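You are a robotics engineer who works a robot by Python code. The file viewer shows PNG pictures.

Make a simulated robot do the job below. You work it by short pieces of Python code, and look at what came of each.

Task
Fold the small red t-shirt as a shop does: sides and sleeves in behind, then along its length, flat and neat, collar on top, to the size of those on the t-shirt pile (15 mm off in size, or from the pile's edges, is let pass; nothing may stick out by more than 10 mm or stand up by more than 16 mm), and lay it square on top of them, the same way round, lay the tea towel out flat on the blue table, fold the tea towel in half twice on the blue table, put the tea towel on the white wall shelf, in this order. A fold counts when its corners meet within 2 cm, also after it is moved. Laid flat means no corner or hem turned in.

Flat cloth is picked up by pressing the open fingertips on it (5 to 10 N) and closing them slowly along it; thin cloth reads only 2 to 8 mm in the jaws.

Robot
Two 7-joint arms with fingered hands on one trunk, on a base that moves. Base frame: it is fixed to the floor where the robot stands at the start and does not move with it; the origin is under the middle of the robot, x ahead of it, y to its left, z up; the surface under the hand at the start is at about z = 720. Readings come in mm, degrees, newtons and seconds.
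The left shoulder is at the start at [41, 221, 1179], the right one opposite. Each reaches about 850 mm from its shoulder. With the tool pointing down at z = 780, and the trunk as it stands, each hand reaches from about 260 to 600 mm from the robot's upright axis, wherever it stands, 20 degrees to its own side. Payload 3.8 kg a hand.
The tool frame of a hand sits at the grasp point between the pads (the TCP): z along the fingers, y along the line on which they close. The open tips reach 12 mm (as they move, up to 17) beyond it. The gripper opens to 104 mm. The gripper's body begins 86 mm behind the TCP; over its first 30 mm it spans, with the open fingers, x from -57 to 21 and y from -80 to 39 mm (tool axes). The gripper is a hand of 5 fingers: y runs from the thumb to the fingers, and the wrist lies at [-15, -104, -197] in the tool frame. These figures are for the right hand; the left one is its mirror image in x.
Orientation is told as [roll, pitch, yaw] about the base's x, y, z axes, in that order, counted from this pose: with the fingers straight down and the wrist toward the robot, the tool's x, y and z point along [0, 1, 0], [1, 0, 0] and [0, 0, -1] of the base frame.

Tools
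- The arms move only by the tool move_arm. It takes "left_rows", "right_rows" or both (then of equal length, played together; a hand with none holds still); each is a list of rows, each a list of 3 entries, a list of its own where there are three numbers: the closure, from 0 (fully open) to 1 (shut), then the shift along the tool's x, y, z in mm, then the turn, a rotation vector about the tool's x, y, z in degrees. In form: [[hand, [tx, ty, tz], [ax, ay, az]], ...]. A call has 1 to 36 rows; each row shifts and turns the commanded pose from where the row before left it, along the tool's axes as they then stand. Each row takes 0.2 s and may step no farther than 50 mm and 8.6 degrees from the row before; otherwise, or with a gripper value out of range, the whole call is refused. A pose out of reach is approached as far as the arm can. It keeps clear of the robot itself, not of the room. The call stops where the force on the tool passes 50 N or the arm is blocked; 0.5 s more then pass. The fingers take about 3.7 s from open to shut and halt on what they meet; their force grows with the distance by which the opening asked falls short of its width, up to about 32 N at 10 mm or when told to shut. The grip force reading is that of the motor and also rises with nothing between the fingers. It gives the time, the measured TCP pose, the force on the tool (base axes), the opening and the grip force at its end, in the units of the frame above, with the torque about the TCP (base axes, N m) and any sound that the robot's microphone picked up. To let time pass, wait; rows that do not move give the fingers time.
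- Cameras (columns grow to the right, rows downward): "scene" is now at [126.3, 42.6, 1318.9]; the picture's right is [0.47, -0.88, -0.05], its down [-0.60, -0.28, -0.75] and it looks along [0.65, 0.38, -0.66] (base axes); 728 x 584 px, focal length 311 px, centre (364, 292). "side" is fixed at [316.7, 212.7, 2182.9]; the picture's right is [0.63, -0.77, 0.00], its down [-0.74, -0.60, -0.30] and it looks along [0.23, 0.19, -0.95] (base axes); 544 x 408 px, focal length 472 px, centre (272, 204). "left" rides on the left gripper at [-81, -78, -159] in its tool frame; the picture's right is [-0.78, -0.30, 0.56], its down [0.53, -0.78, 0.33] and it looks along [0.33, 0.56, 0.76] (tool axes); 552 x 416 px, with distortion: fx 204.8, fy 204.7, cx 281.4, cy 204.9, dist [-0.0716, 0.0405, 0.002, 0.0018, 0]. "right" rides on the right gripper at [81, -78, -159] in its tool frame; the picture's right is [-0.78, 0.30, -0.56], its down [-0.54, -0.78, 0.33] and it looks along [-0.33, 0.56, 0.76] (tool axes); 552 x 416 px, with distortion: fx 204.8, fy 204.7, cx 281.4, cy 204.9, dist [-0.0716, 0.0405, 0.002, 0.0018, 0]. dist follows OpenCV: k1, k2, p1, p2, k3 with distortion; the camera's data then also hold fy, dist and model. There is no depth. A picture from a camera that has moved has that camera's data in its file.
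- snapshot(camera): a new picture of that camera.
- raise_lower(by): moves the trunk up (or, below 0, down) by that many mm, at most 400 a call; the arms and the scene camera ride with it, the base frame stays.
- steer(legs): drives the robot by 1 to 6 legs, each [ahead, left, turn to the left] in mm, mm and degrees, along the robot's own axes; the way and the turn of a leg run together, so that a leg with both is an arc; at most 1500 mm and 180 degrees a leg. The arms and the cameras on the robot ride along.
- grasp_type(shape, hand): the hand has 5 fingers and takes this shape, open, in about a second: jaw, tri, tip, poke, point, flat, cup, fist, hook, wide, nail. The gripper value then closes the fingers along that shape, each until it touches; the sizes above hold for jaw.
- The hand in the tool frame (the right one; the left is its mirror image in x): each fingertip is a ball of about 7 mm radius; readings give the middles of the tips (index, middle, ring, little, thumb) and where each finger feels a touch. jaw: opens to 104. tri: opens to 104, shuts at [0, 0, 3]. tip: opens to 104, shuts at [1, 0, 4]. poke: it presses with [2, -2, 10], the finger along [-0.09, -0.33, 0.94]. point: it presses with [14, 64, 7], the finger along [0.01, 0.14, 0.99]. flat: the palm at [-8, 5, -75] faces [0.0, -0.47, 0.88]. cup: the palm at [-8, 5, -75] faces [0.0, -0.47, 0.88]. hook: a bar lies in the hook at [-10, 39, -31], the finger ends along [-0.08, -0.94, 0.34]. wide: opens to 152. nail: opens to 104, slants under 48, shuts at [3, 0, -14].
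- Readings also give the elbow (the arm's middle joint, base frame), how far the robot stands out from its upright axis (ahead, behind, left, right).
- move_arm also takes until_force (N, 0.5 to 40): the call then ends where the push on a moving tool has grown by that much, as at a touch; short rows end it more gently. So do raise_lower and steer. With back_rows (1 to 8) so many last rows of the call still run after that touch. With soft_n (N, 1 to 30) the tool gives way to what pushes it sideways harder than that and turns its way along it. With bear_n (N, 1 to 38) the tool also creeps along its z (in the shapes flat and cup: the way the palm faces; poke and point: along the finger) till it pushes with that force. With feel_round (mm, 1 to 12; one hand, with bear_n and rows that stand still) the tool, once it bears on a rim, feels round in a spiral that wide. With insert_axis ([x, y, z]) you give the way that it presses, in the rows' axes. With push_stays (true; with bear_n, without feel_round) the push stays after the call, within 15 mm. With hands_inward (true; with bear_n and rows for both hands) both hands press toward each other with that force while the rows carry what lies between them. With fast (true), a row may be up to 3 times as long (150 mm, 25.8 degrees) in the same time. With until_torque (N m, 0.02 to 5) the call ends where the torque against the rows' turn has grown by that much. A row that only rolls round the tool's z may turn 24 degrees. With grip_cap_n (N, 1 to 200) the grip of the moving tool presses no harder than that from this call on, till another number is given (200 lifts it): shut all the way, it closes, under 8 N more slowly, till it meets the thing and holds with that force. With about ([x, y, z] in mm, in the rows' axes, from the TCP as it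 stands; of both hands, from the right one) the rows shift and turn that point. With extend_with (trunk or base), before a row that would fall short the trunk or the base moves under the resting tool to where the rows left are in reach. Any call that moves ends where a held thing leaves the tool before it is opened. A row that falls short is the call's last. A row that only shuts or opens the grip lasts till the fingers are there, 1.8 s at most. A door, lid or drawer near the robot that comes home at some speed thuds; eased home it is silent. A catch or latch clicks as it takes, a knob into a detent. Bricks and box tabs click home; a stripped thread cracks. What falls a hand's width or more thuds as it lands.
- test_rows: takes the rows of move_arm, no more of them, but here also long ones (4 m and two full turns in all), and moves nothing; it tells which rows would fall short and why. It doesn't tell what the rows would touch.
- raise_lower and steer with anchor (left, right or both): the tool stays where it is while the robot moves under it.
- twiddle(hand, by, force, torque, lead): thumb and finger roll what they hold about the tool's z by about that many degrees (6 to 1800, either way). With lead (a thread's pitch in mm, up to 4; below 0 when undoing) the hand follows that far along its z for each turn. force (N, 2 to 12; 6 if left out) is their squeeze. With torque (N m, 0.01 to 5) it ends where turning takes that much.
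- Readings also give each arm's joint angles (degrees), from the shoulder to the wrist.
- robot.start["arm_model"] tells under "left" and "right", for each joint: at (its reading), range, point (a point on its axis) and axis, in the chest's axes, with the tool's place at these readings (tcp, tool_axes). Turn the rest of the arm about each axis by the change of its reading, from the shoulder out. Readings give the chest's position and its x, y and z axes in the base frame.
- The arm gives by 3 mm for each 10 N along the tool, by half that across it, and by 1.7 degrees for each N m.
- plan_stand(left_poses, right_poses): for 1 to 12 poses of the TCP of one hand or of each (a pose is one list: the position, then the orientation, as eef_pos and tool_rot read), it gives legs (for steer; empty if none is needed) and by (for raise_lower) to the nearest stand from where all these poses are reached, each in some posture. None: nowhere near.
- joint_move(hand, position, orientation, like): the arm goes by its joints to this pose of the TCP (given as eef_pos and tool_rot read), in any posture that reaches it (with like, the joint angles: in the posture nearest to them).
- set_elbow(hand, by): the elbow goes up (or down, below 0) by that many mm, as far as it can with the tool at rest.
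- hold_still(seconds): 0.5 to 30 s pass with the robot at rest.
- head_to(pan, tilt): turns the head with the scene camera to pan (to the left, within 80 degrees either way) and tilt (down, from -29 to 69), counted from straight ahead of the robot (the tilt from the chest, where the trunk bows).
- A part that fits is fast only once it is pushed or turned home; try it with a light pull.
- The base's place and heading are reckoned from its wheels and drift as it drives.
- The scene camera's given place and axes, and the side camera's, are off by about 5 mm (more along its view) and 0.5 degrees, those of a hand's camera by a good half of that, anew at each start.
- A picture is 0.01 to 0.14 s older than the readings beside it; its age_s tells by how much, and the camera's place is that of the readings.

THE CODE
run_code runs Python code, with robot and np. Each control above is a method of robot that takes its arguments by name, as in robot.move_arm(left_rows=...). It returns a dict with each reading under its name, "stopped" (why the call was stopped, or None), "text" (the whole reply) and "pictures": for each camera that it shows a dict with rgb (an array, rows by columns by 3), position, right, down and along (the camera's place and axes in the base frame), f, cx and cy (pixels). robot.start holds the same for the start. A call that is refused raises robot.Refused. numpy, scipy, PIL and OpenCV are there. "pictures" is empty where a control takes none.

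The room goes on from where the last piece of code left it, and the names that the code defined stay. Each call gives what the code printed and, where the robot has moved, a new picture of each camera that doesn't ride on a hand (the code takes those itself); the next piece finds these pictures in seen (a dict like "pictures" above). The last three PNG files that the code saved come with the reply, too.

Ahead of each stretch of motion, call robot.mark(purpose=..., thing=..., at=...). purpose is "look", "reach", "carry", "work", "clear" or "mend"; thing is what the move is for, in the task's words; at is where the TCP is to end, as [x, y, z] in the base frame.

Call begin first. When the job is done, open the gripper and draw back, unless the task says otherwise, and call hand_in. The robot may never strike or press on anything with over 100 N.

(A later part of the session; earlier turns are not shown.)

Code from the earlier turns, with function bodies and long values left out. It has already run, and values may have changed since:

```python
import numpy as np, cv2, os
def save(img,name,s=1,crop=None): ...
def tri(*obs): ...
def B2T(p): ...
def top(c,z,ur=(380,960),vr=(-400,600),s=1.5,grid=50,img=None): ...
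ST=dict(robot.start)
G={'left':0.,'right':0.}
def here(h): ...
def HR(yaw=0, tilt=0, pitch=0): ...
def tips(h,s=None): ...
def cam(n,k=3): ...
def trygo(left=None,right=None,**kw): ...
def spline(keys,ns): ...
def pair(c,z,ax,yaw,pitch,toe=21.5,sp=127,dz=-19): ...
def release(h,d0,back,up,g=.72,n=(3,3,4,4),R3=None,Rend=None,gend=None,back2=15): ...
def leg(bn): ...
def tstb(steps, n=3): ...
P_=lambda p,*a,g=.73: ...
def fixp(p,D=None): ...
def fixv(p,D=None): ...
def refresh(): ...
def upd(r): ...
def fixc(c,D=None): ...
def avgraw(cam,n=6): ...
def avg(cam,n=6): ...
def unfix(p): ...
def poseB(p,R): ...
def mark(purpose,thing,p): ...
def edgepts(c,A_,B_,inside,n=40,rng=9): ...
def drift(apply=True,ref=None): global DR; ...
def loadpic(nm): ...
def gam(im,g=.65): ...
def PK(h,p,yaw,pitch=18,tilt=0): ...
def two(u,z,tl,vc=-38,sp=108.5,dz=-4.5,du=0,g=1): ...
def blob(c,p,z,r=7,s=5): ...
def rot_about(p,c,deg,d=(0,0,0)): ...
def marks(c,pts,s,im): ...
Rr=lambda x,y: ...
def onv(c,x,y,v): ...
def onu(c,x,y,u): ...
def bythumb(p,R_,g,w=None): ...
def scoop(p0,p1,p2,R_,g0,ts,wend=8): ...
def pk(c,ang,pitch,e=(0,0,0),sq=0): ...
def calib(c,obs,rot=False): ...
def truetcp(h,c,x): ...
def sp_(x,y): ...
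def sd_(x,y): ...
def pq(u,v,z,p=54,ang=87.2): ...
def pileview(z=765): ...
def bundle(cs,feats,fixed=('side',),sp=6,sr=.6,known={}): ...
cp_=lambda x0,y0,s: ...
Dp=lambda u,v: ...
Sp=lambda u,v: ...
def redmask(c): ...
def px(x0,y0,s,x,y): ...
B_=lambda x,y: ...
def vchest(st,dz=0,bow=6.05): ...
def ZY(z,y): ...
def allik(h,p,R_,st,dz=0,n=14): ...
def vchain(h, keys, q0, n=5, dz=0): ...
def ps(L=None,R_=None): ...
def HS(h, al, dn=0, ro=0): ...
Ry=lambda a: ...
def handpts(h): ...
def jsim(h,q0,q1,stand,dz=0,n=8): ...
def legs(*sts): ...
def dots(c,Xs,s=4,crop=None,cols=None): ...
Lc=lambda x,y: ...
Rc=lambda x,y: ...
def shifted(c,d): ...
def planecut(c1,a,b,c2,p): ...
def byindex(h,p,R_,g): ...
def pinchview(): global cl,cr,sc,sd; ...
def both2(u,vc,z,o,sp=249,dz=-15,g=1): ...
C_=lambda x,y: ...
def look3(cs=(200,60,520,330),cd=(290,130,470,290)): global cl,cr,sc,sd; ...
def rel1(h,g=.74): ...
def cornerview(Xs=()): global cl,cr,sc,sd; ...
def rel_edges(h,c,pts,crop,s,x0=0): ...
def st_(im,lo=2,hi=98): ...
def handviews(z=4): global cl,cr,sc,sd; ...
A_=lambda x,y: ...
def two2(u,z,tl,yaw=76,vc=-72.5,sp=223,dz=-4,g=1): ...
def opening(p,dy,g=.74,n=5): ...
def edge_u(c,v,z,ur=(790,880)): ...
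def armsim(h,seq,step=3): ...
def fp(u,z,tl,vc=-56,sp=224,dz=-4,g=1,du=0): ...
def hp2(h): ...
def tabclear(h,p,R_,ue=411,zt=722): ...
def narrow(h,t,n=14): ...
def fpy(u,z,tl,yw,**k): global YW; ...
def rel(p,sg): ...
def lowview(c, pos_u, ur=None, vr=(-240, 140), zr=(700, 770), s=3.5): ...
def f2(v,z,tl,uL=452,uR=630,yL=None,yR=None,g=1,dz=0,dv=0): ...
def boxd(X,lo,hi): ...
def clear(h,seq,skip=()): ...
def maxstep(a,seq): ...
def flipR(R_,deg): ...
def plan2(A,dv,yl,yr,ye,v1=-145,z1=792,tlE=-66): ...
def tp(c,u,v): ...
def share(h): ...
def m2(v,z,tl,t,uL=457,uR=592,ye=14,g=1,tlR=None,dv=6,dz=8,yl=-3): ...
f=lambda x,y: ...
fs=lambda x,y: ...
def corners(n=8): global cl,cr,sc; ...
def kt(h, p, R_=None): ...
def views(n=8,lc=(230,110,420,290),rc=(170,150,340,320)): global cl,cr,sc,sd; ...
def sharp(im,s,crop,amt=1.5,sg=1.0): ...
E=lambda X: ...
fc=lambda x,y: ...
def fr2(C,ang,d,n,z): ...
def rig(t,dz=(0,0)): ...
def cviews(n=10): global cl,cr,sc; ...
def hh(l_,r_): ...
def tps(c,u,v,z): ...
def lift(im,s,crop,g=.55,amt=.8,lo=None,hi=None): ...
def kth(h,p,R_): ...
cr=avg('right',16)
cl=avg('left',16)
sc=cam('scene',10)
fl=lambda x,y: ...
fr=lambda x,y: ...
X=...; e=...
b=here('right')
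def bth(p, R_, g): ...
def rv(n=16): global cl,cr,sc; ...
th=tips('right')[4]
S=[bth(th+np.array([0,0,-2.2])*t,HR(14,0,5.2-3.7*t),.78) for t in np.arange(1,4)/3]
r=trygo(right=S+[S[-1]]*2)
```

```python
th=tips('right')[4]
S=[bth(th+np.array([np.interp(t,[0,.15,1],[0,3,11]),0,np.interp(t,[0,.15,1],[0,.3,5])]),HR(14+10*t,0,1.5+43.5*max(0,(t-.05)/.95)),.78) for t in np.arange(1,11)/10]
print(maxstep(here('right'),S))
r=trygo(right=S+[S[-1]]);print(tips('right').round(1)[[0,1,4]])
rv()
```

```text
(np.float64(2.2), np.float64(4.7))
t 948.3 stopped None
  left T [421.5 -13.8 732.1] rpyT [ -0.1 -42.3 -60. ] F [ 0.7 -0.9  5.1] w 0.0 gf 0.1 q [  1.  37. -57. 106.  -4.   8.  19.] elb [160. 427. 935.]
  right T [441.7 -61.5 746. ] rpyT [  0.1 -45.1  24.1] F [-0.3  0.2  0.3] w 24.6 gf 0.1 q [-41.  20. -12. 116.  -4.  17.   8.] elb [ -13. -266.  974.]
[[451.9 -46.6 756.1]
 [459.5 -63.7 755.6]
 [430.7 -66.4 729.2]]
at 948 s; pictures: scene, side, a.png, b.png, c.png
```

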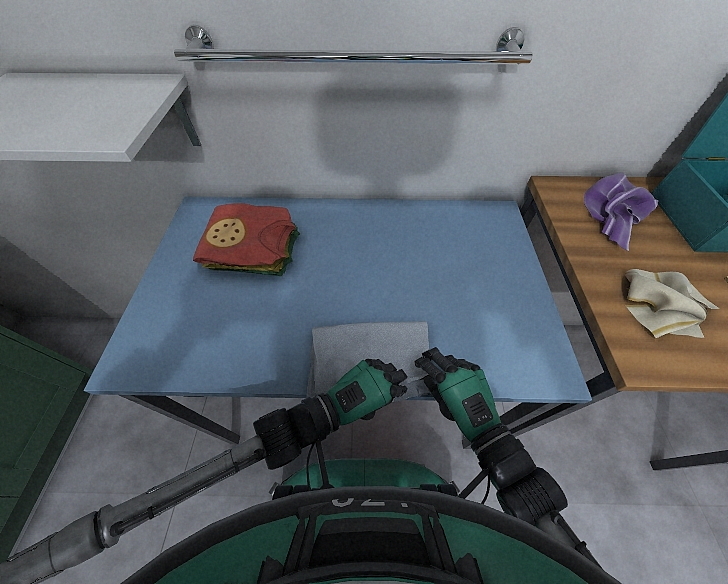

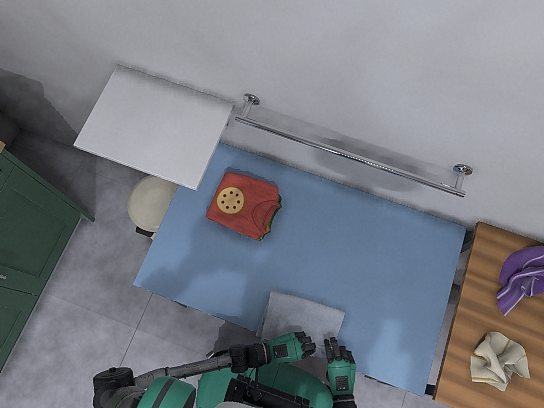

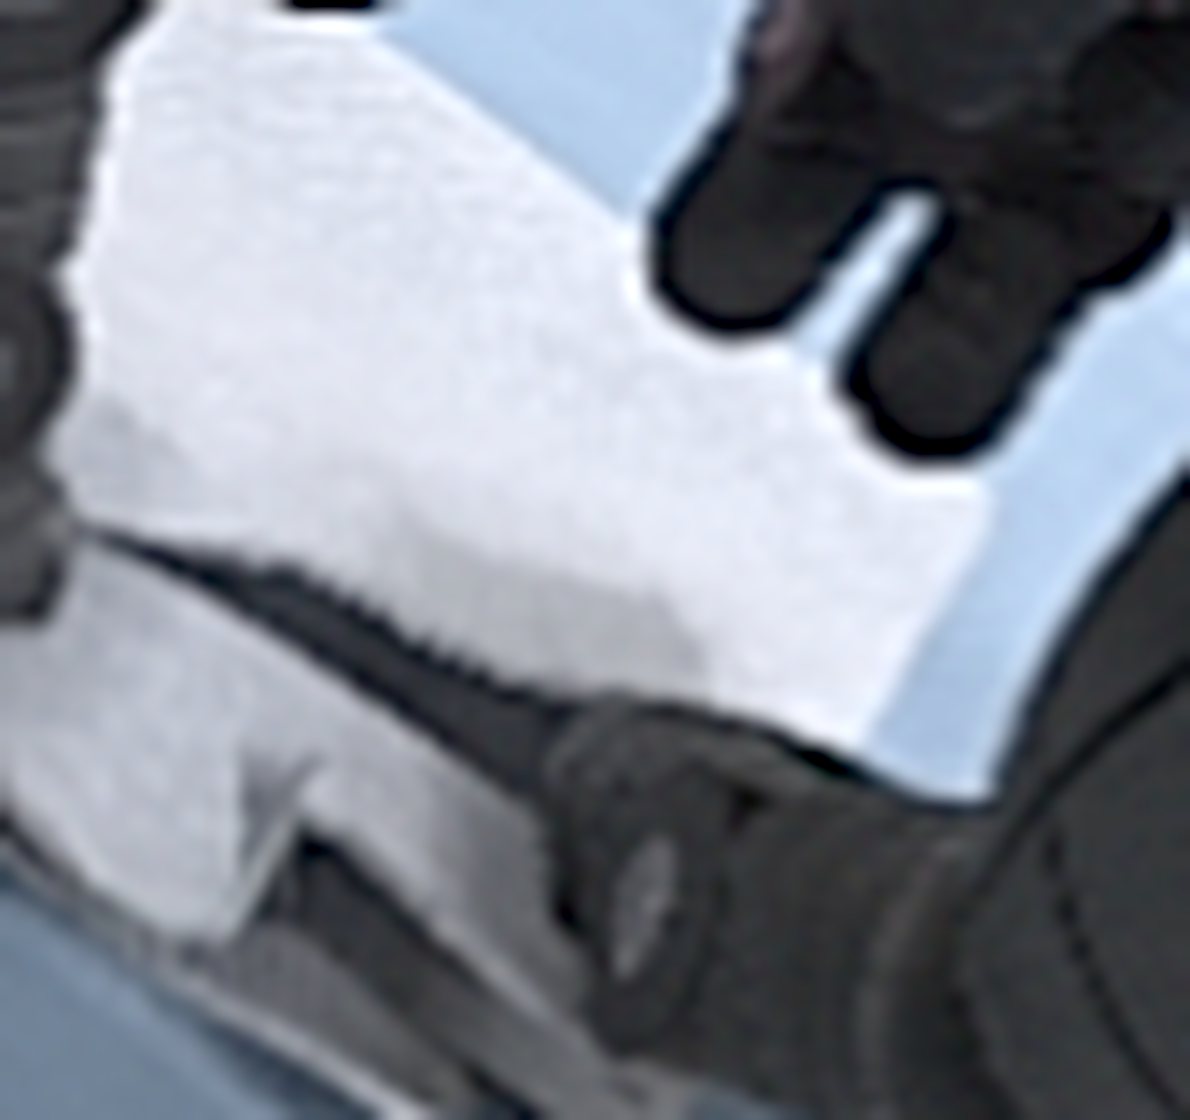

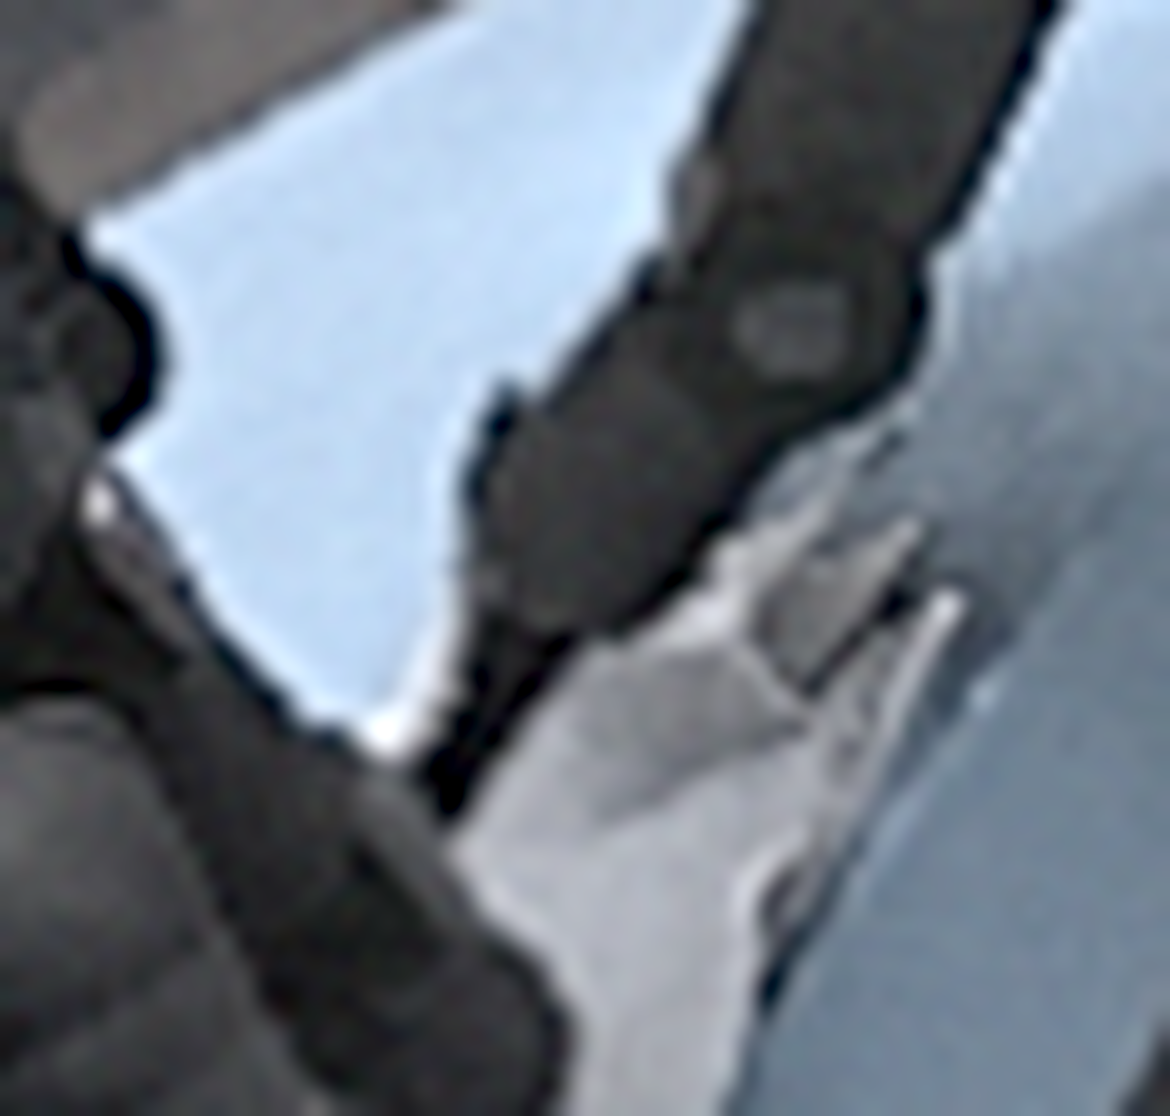

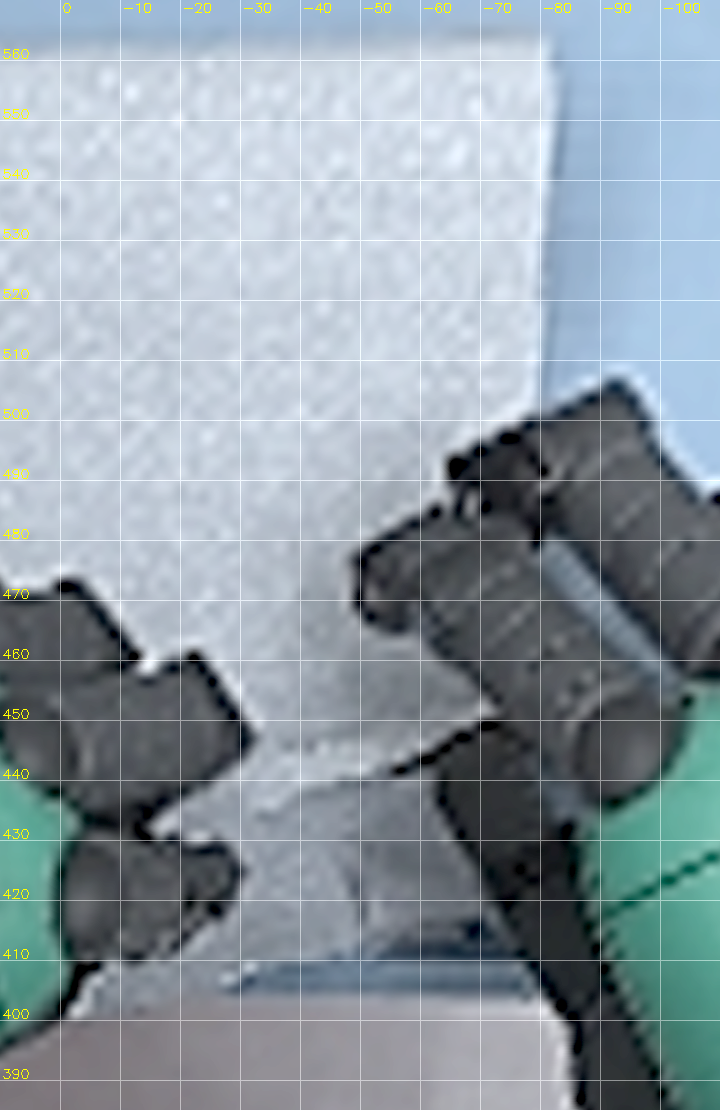

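```python
th=tips('right')[4]
S=[bth(th+np.array([8*t,0,-1.5*t]),HR(24,0,45+6*t),.78) for t in np.arange(1,4)/3]
r=trygo(right=S+[S[-1]]);print(tips('right').round(1)[[0,1,4]])
rv()
```

```text
t 949.3 stopped None
  left T [421.5 -13.8 732.1] rpyT [ -0.1 -42.3 -60. ] F [ 0.6 -1.2  4.7] w 0.0 gf 0.0 q [  1.  37. -57. 106.  -4.   8.  19.] elb [160. 427. 935.]
  right T [448.3 -62.2 746.2] rpyT [ -0.1 -51.3  24.1] F [-0.6  0.5  0.3] w 24.6 gf 0.1 q [-39.  19. -12. 110.  -4.  26.   7.] elb [  -7. -260.  966.]
[[457.4 -47.7 757.9]
 [465.  -64.8 757.4]
 [439.  -66.3 728.2]]
at 949 s; pictures: scene, side, a.png, b.png, c.png
```

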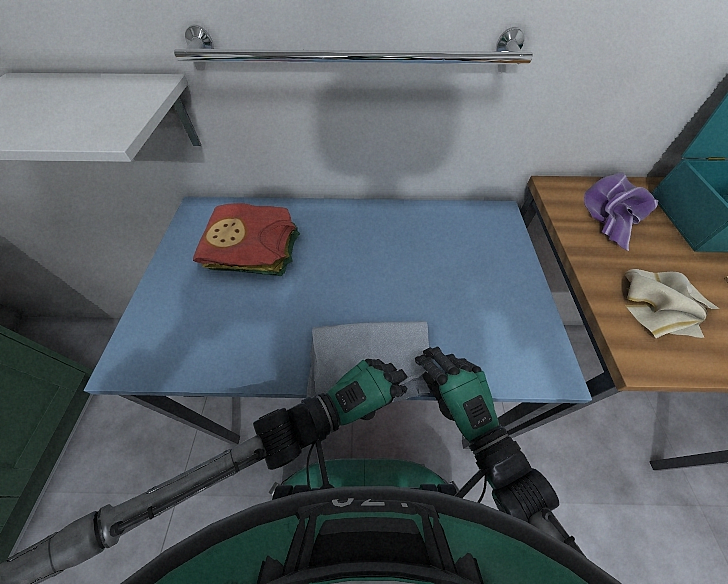

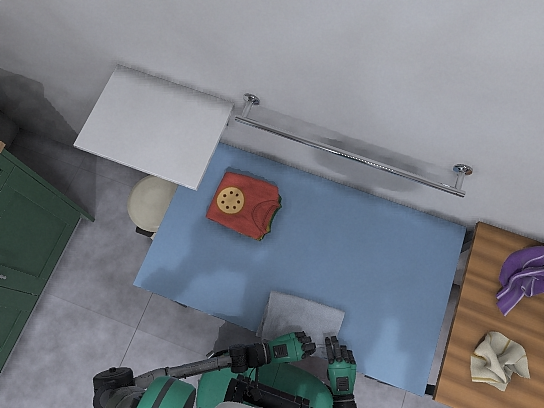

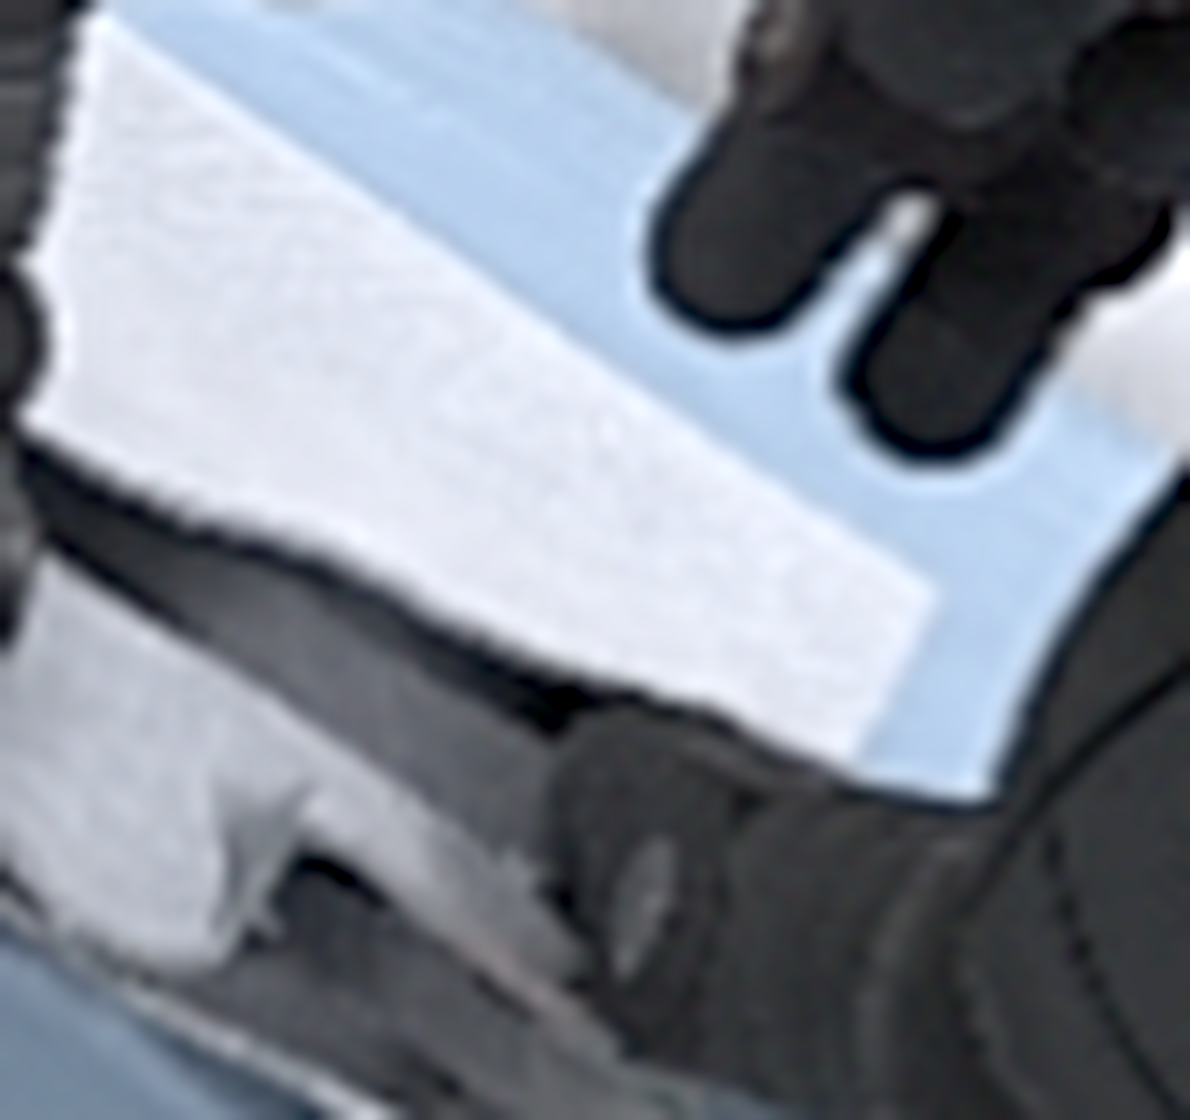

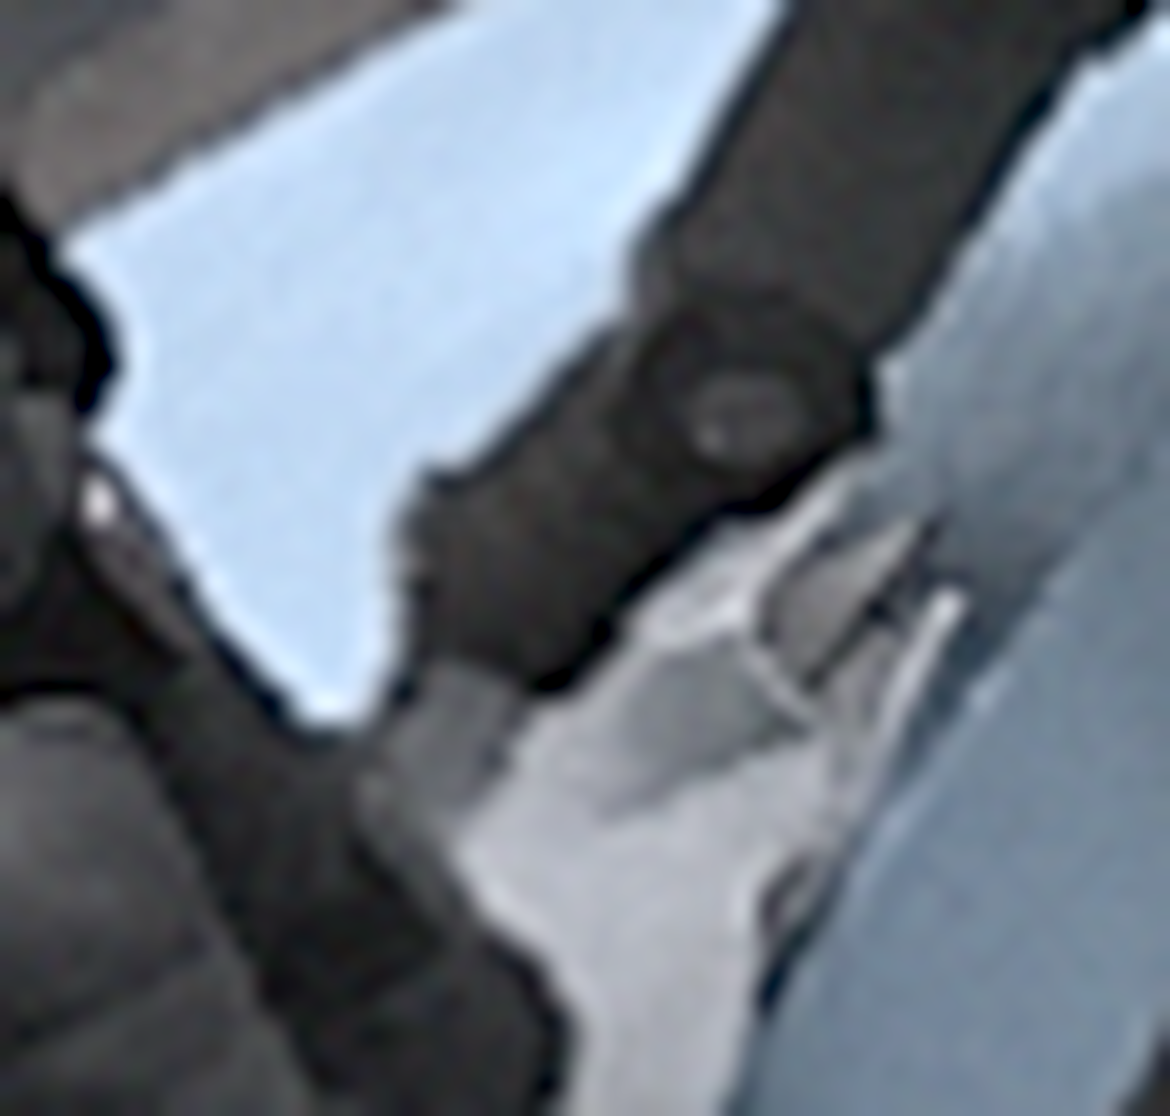

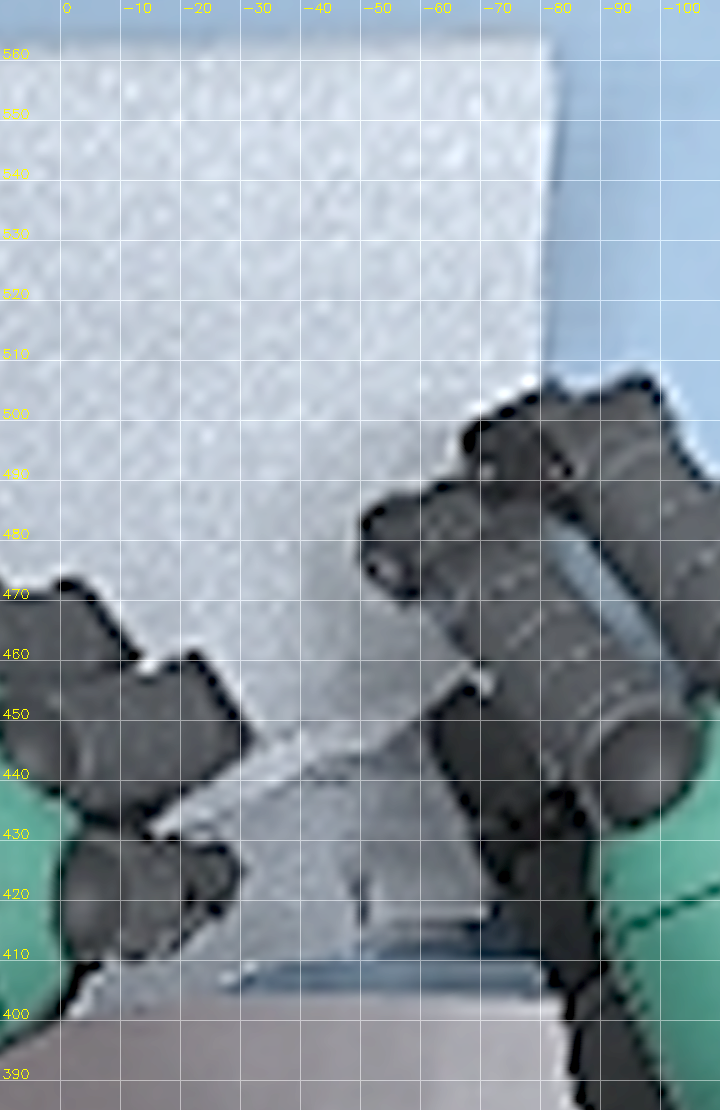

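```python
th=tips('right')[4]
S=[bth(th+np.array([np.interp(t,[0,.3,1],[0,-4,-4]),0,np.interp(t,[0,.3,1],[0,-1.5,-3.2])]),HR(24-6*t,0,51-26*max(0,(t-.15)/.85)),.78) for t in np.arange(1,7)/6]
r=trygo(right=S+[S[-1]]);print(tips('right').round(1)[[0,1,4]])
rv()
```

```text
t 951.0 stopped None
  left T [421.5 -13.8 732.1] rpyT [ -0.1 -42.4 -60. ] F [ 0.7 -1.   4.9] w 0.0 gf 0.0 q [  1.  37. -57. 106.  -4.   8.  19.] elb [160. 427. 935.]
  right T [450.9 -60.8 736.6] rpyT [ -0.1 -25.   18.2] F [-0.7  0.5  0.8] w 21.4 gf 0.1 q [-39.  14. -13. 126.  -4. -17.   5.] elb [ -11. -237.  962.]
[[465.  -46.2 740.7]
 [470.6 -64.1 740.3]
 [435.5 -65.8 726.3]]
at 951 s; pictures: scene, side, a.png, b.png, c.png
```

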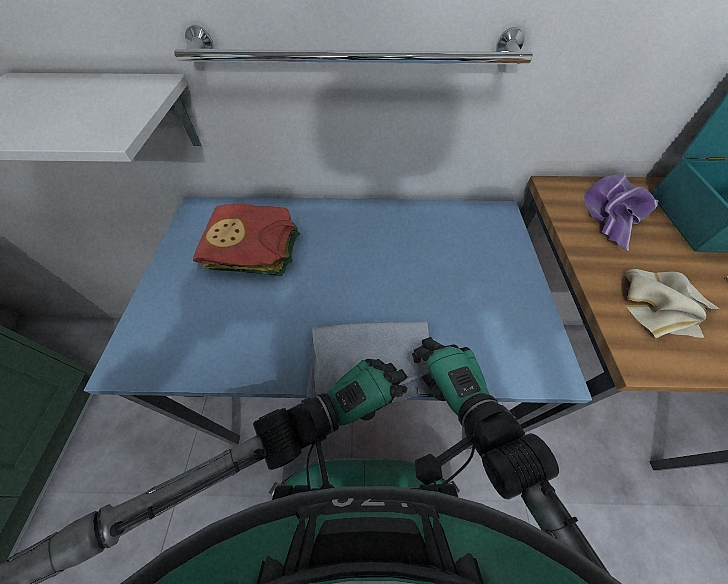

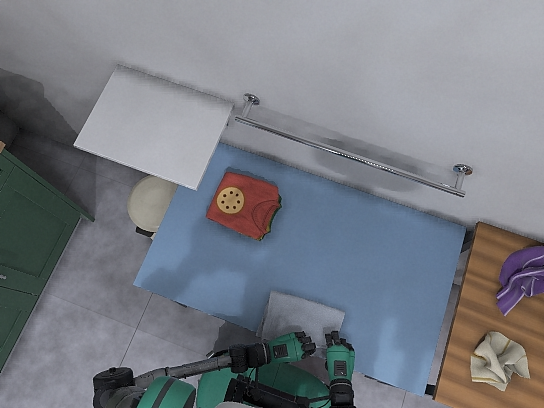

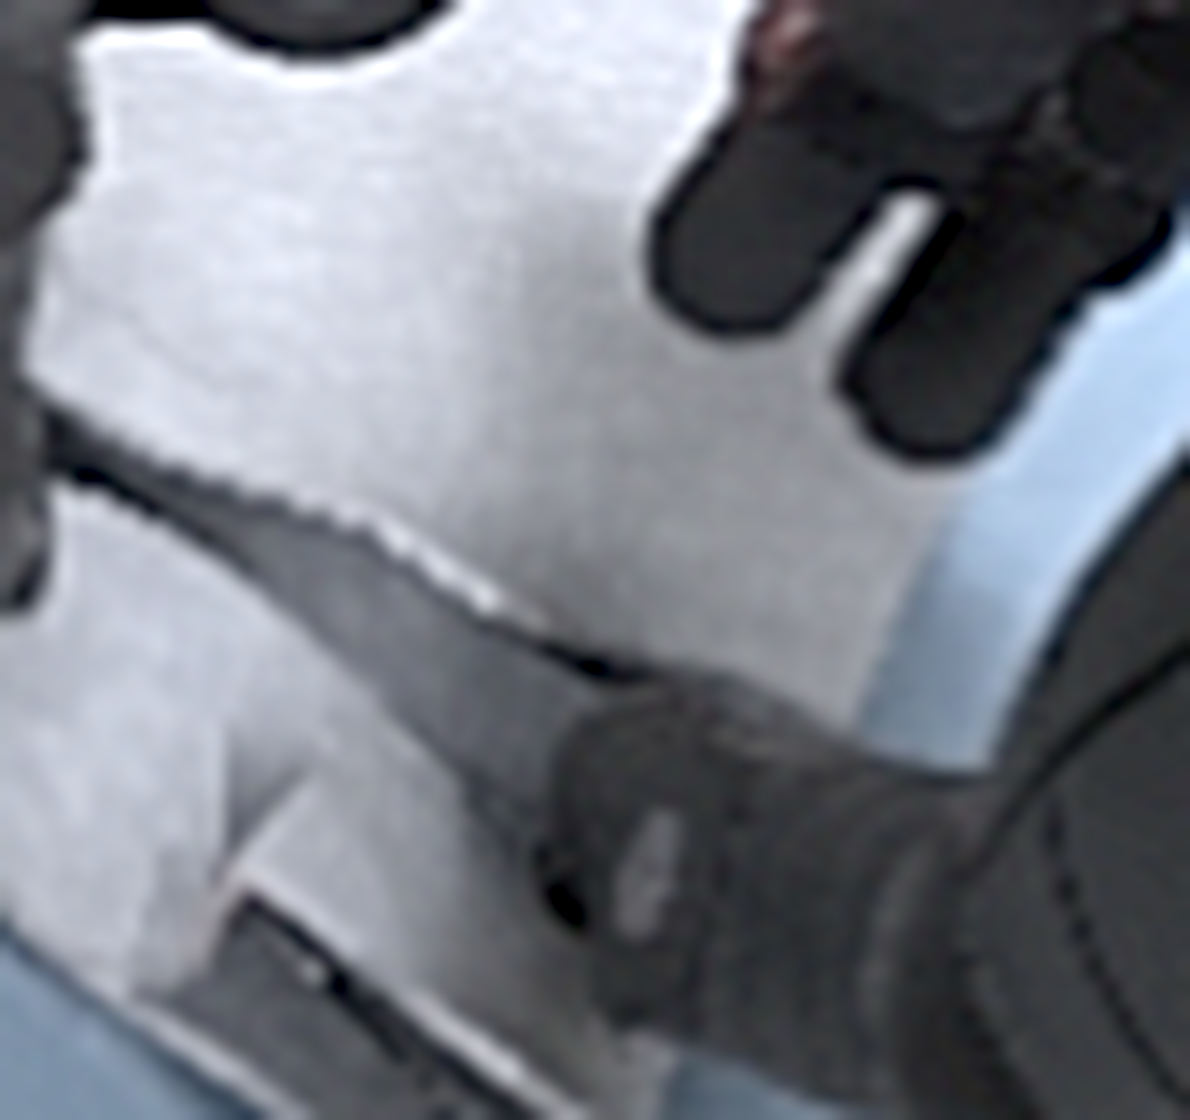

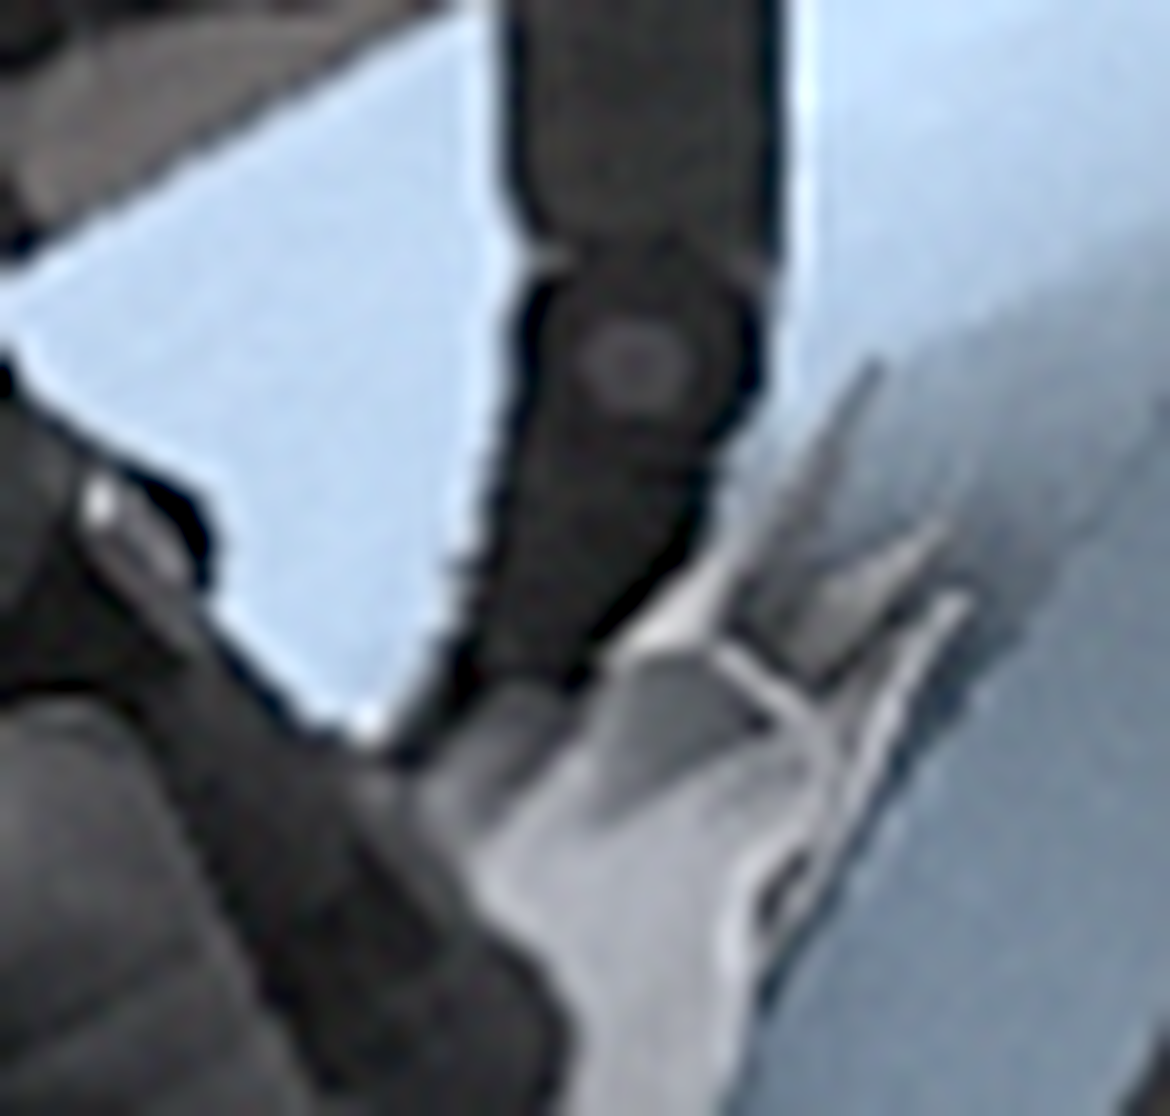

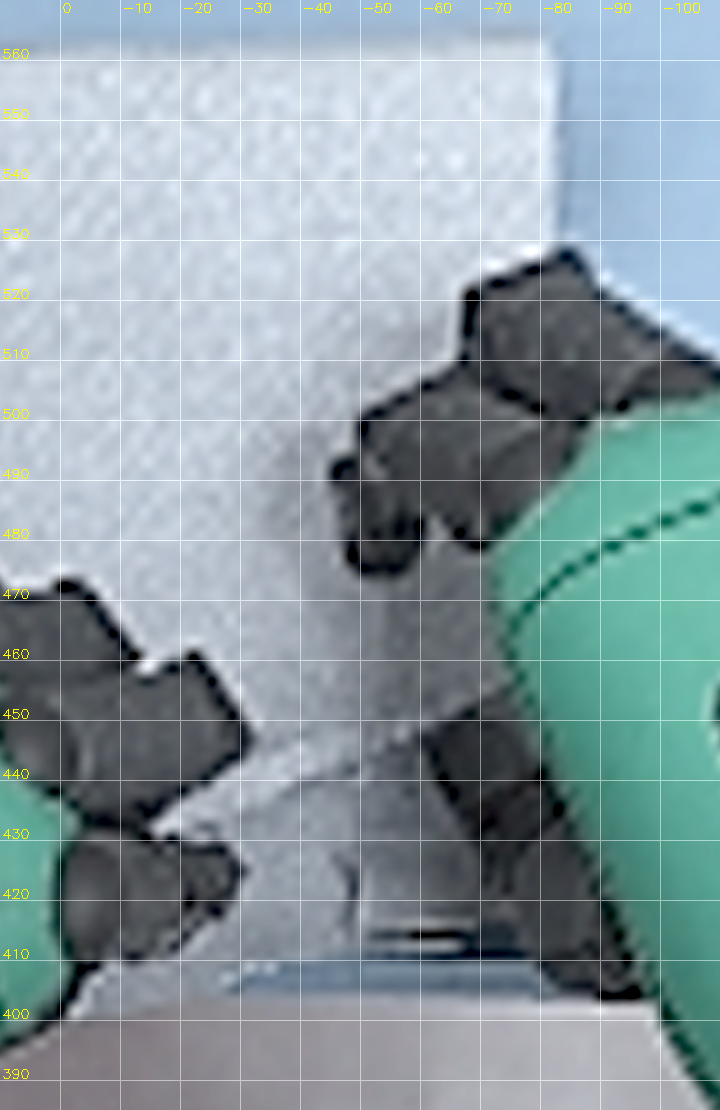

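```python
th=tips('right')[4]
S=[bth(th+np.array([2.5*t,0,0]),HR(18,0,25-5*t),round(.78+.22*t,3)) for t in np.arange(1,7)/6]
mark('reach','tea towel: top corner that lies short',S[-1][0])
r=trygo(right=S+[S[-1]]*3);print(tips('right').round(1)[[0,1,4]])
rv()
```

```text
t 953.3 stopped None
  left T [421.5 -13.8 732.1] rpyT [ -0.1 -42.4 -60. ] F [ 0.8 -1.   5. ] w 0.0 gf 0.1 q [  1.  37. -57. 106.  -4.   8.  19.] elb [160. 427. 935.]
  right T [444.  -64.1 730.4] rpyT [  0.  -19.6  17.7] F [ 0.3 -0.4  1.3] w 0.0 gf 32.4 q [-38.  14. -14. 128.  -4. -25.   5.] elb [  -9. -237.  960.]
[[442.9 -55.8 726.8]
 [448.9 -71.4 728. ]
 [440.4 -65.7 727.4]]
at 954 s; pictures: scene, side, a.png, b.png, c.png
```

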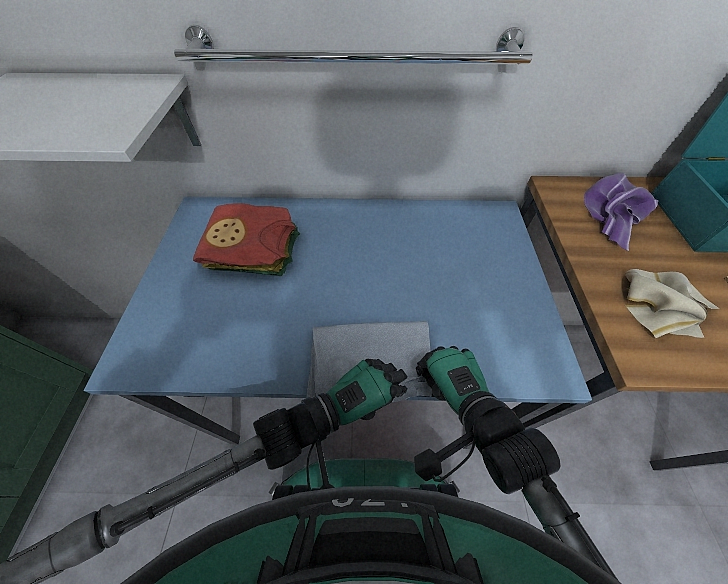

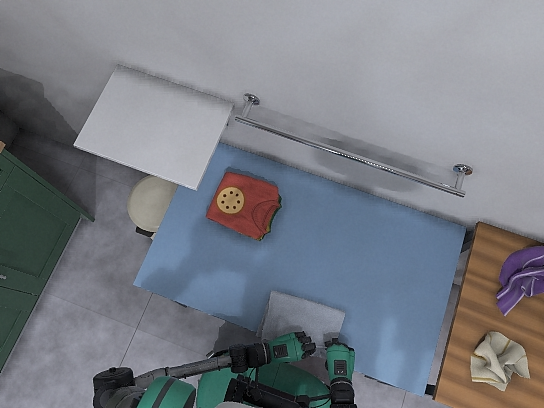

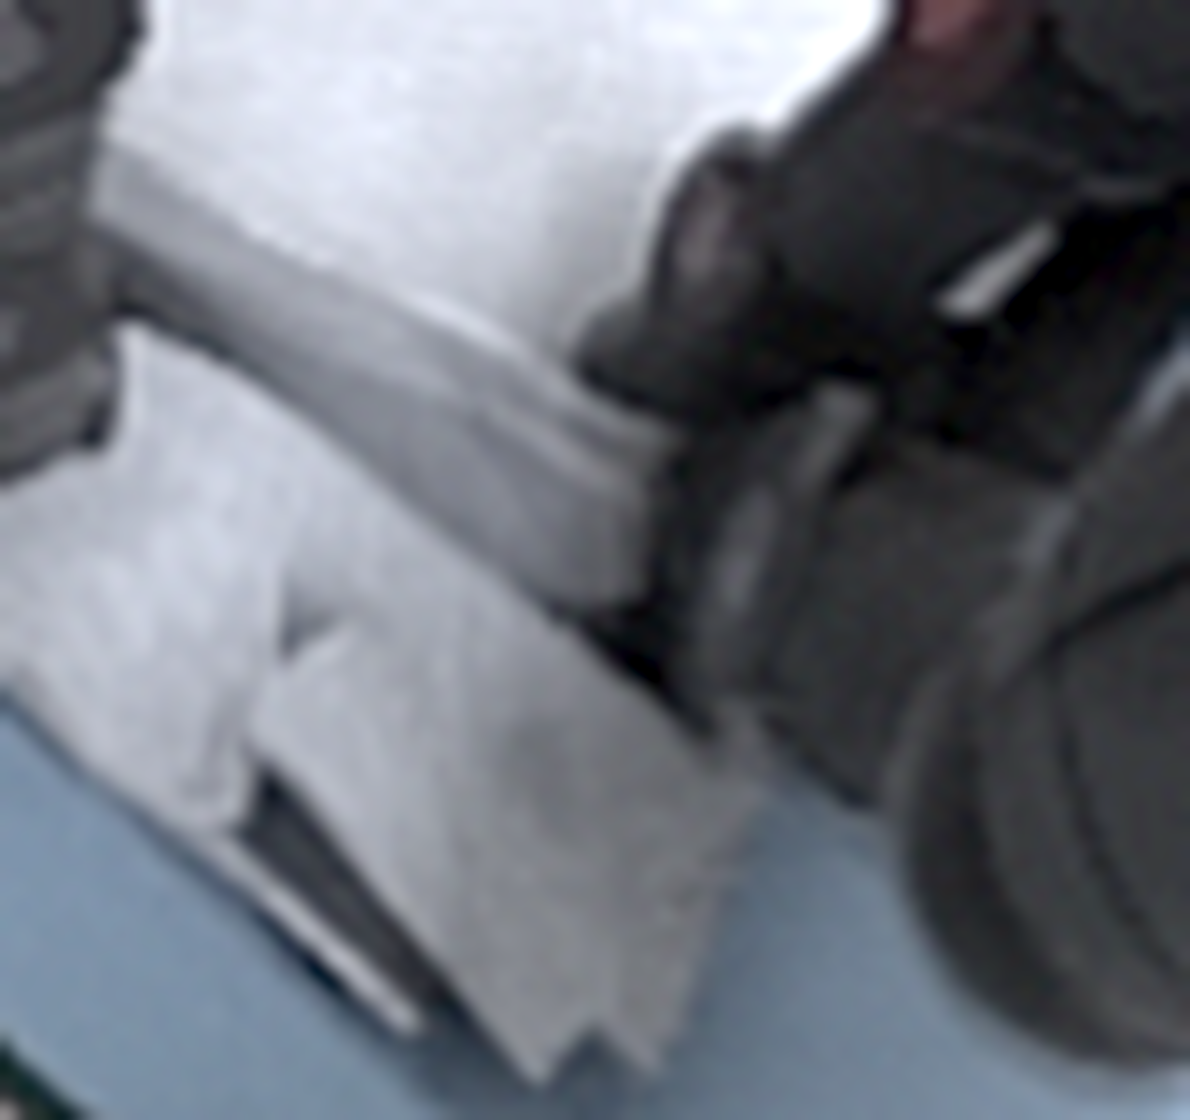

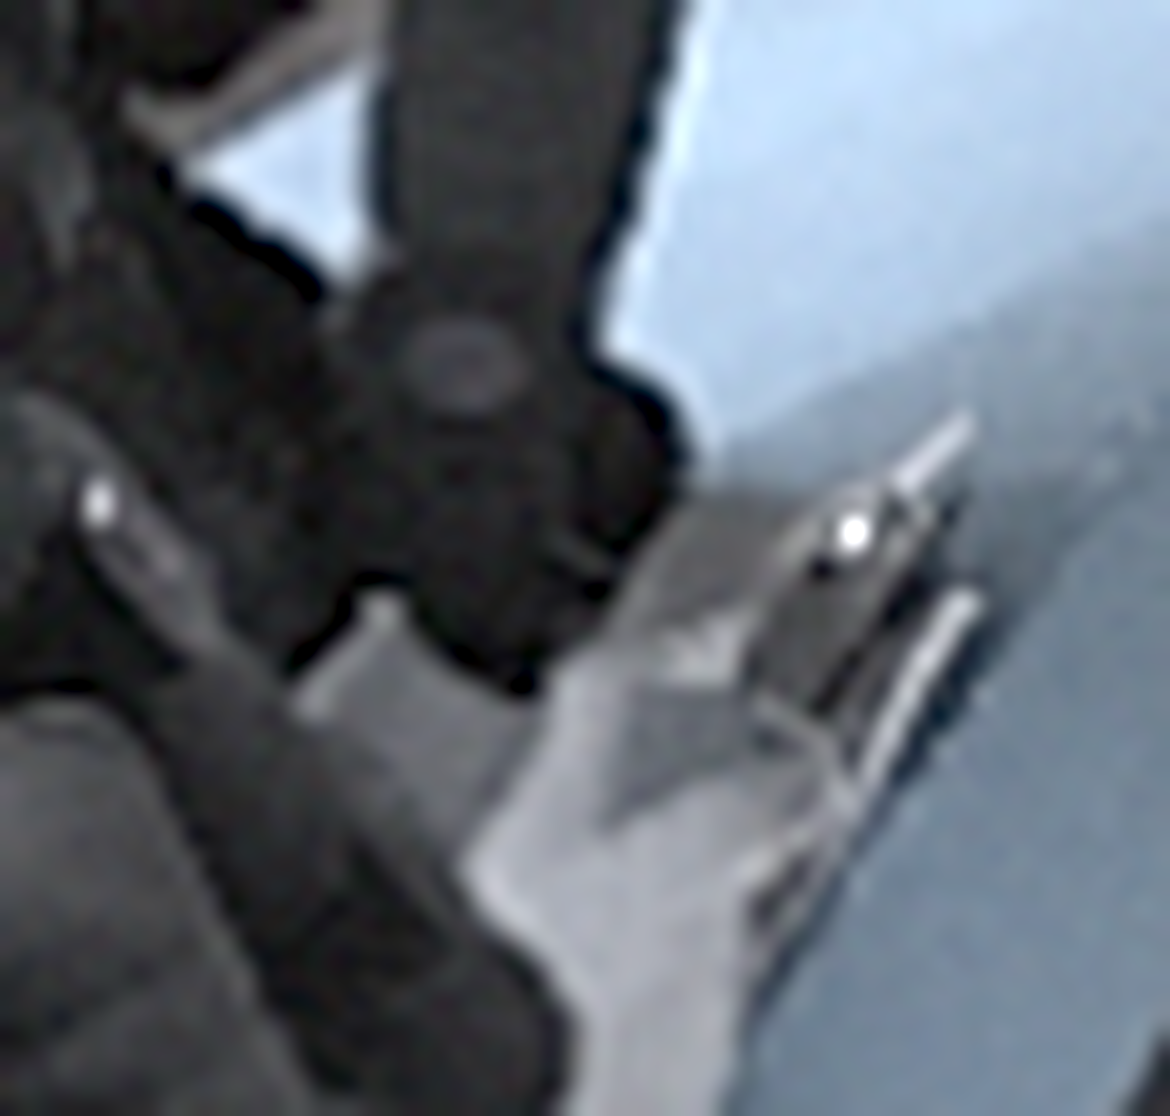

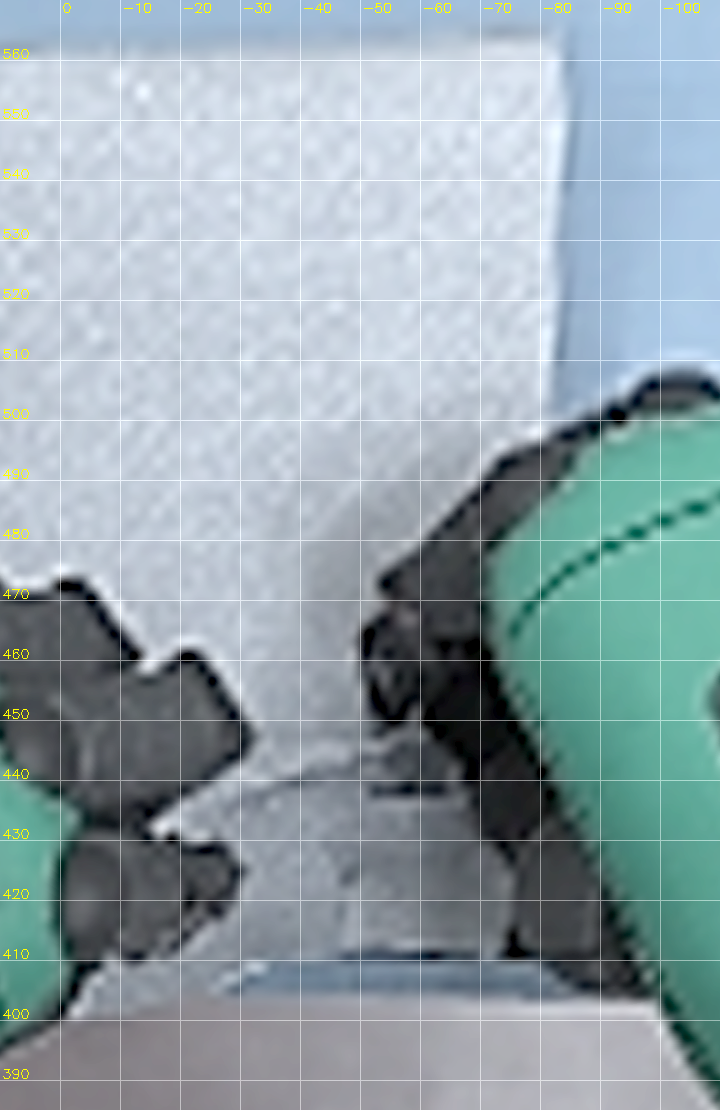

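```python
b=here('right');G['right']=1.
k1=(b[0]+[-3,0,9],HR(18,0,28),1.);k2=(b[0]+[-15,1,12],HR(18,0,40),1.)
S=spline([b,k1,k2],[3,4])
mark('work','tea towel: draw the top corner out to the others',k2[0])
r=trygo(right=S);print(tips('right').round(1)[[0,1,4]])
rv()
```

```text
t 956.0 stopped None
  left T [421.5 -13.7 732.1] rpyT [ -0.1 -42.3 -60. ] F [ 0.6 -1.1  4.8] w 0.0 gf 0.0 q [  1.  37. -57. 106.  -4.   8.  19.] elb [160. 427. 935.]
  right T [428.8 -63.2 742.7] rpyT [ -0.1 -40.   18.2] F [-0.3  0.3  1. ] w 0.0 gf 32.0 q [-46.  12. -11. 120.  -6.  10.   4.] elb [ -39. -228.  984.]
[[427.  -55.3 740.7]
 [420.5 -76.6 739.4]
 [433.4 -61.5 754.1]]
at 956 s; pictures: scene, side, a.png, b.png, c.png
```

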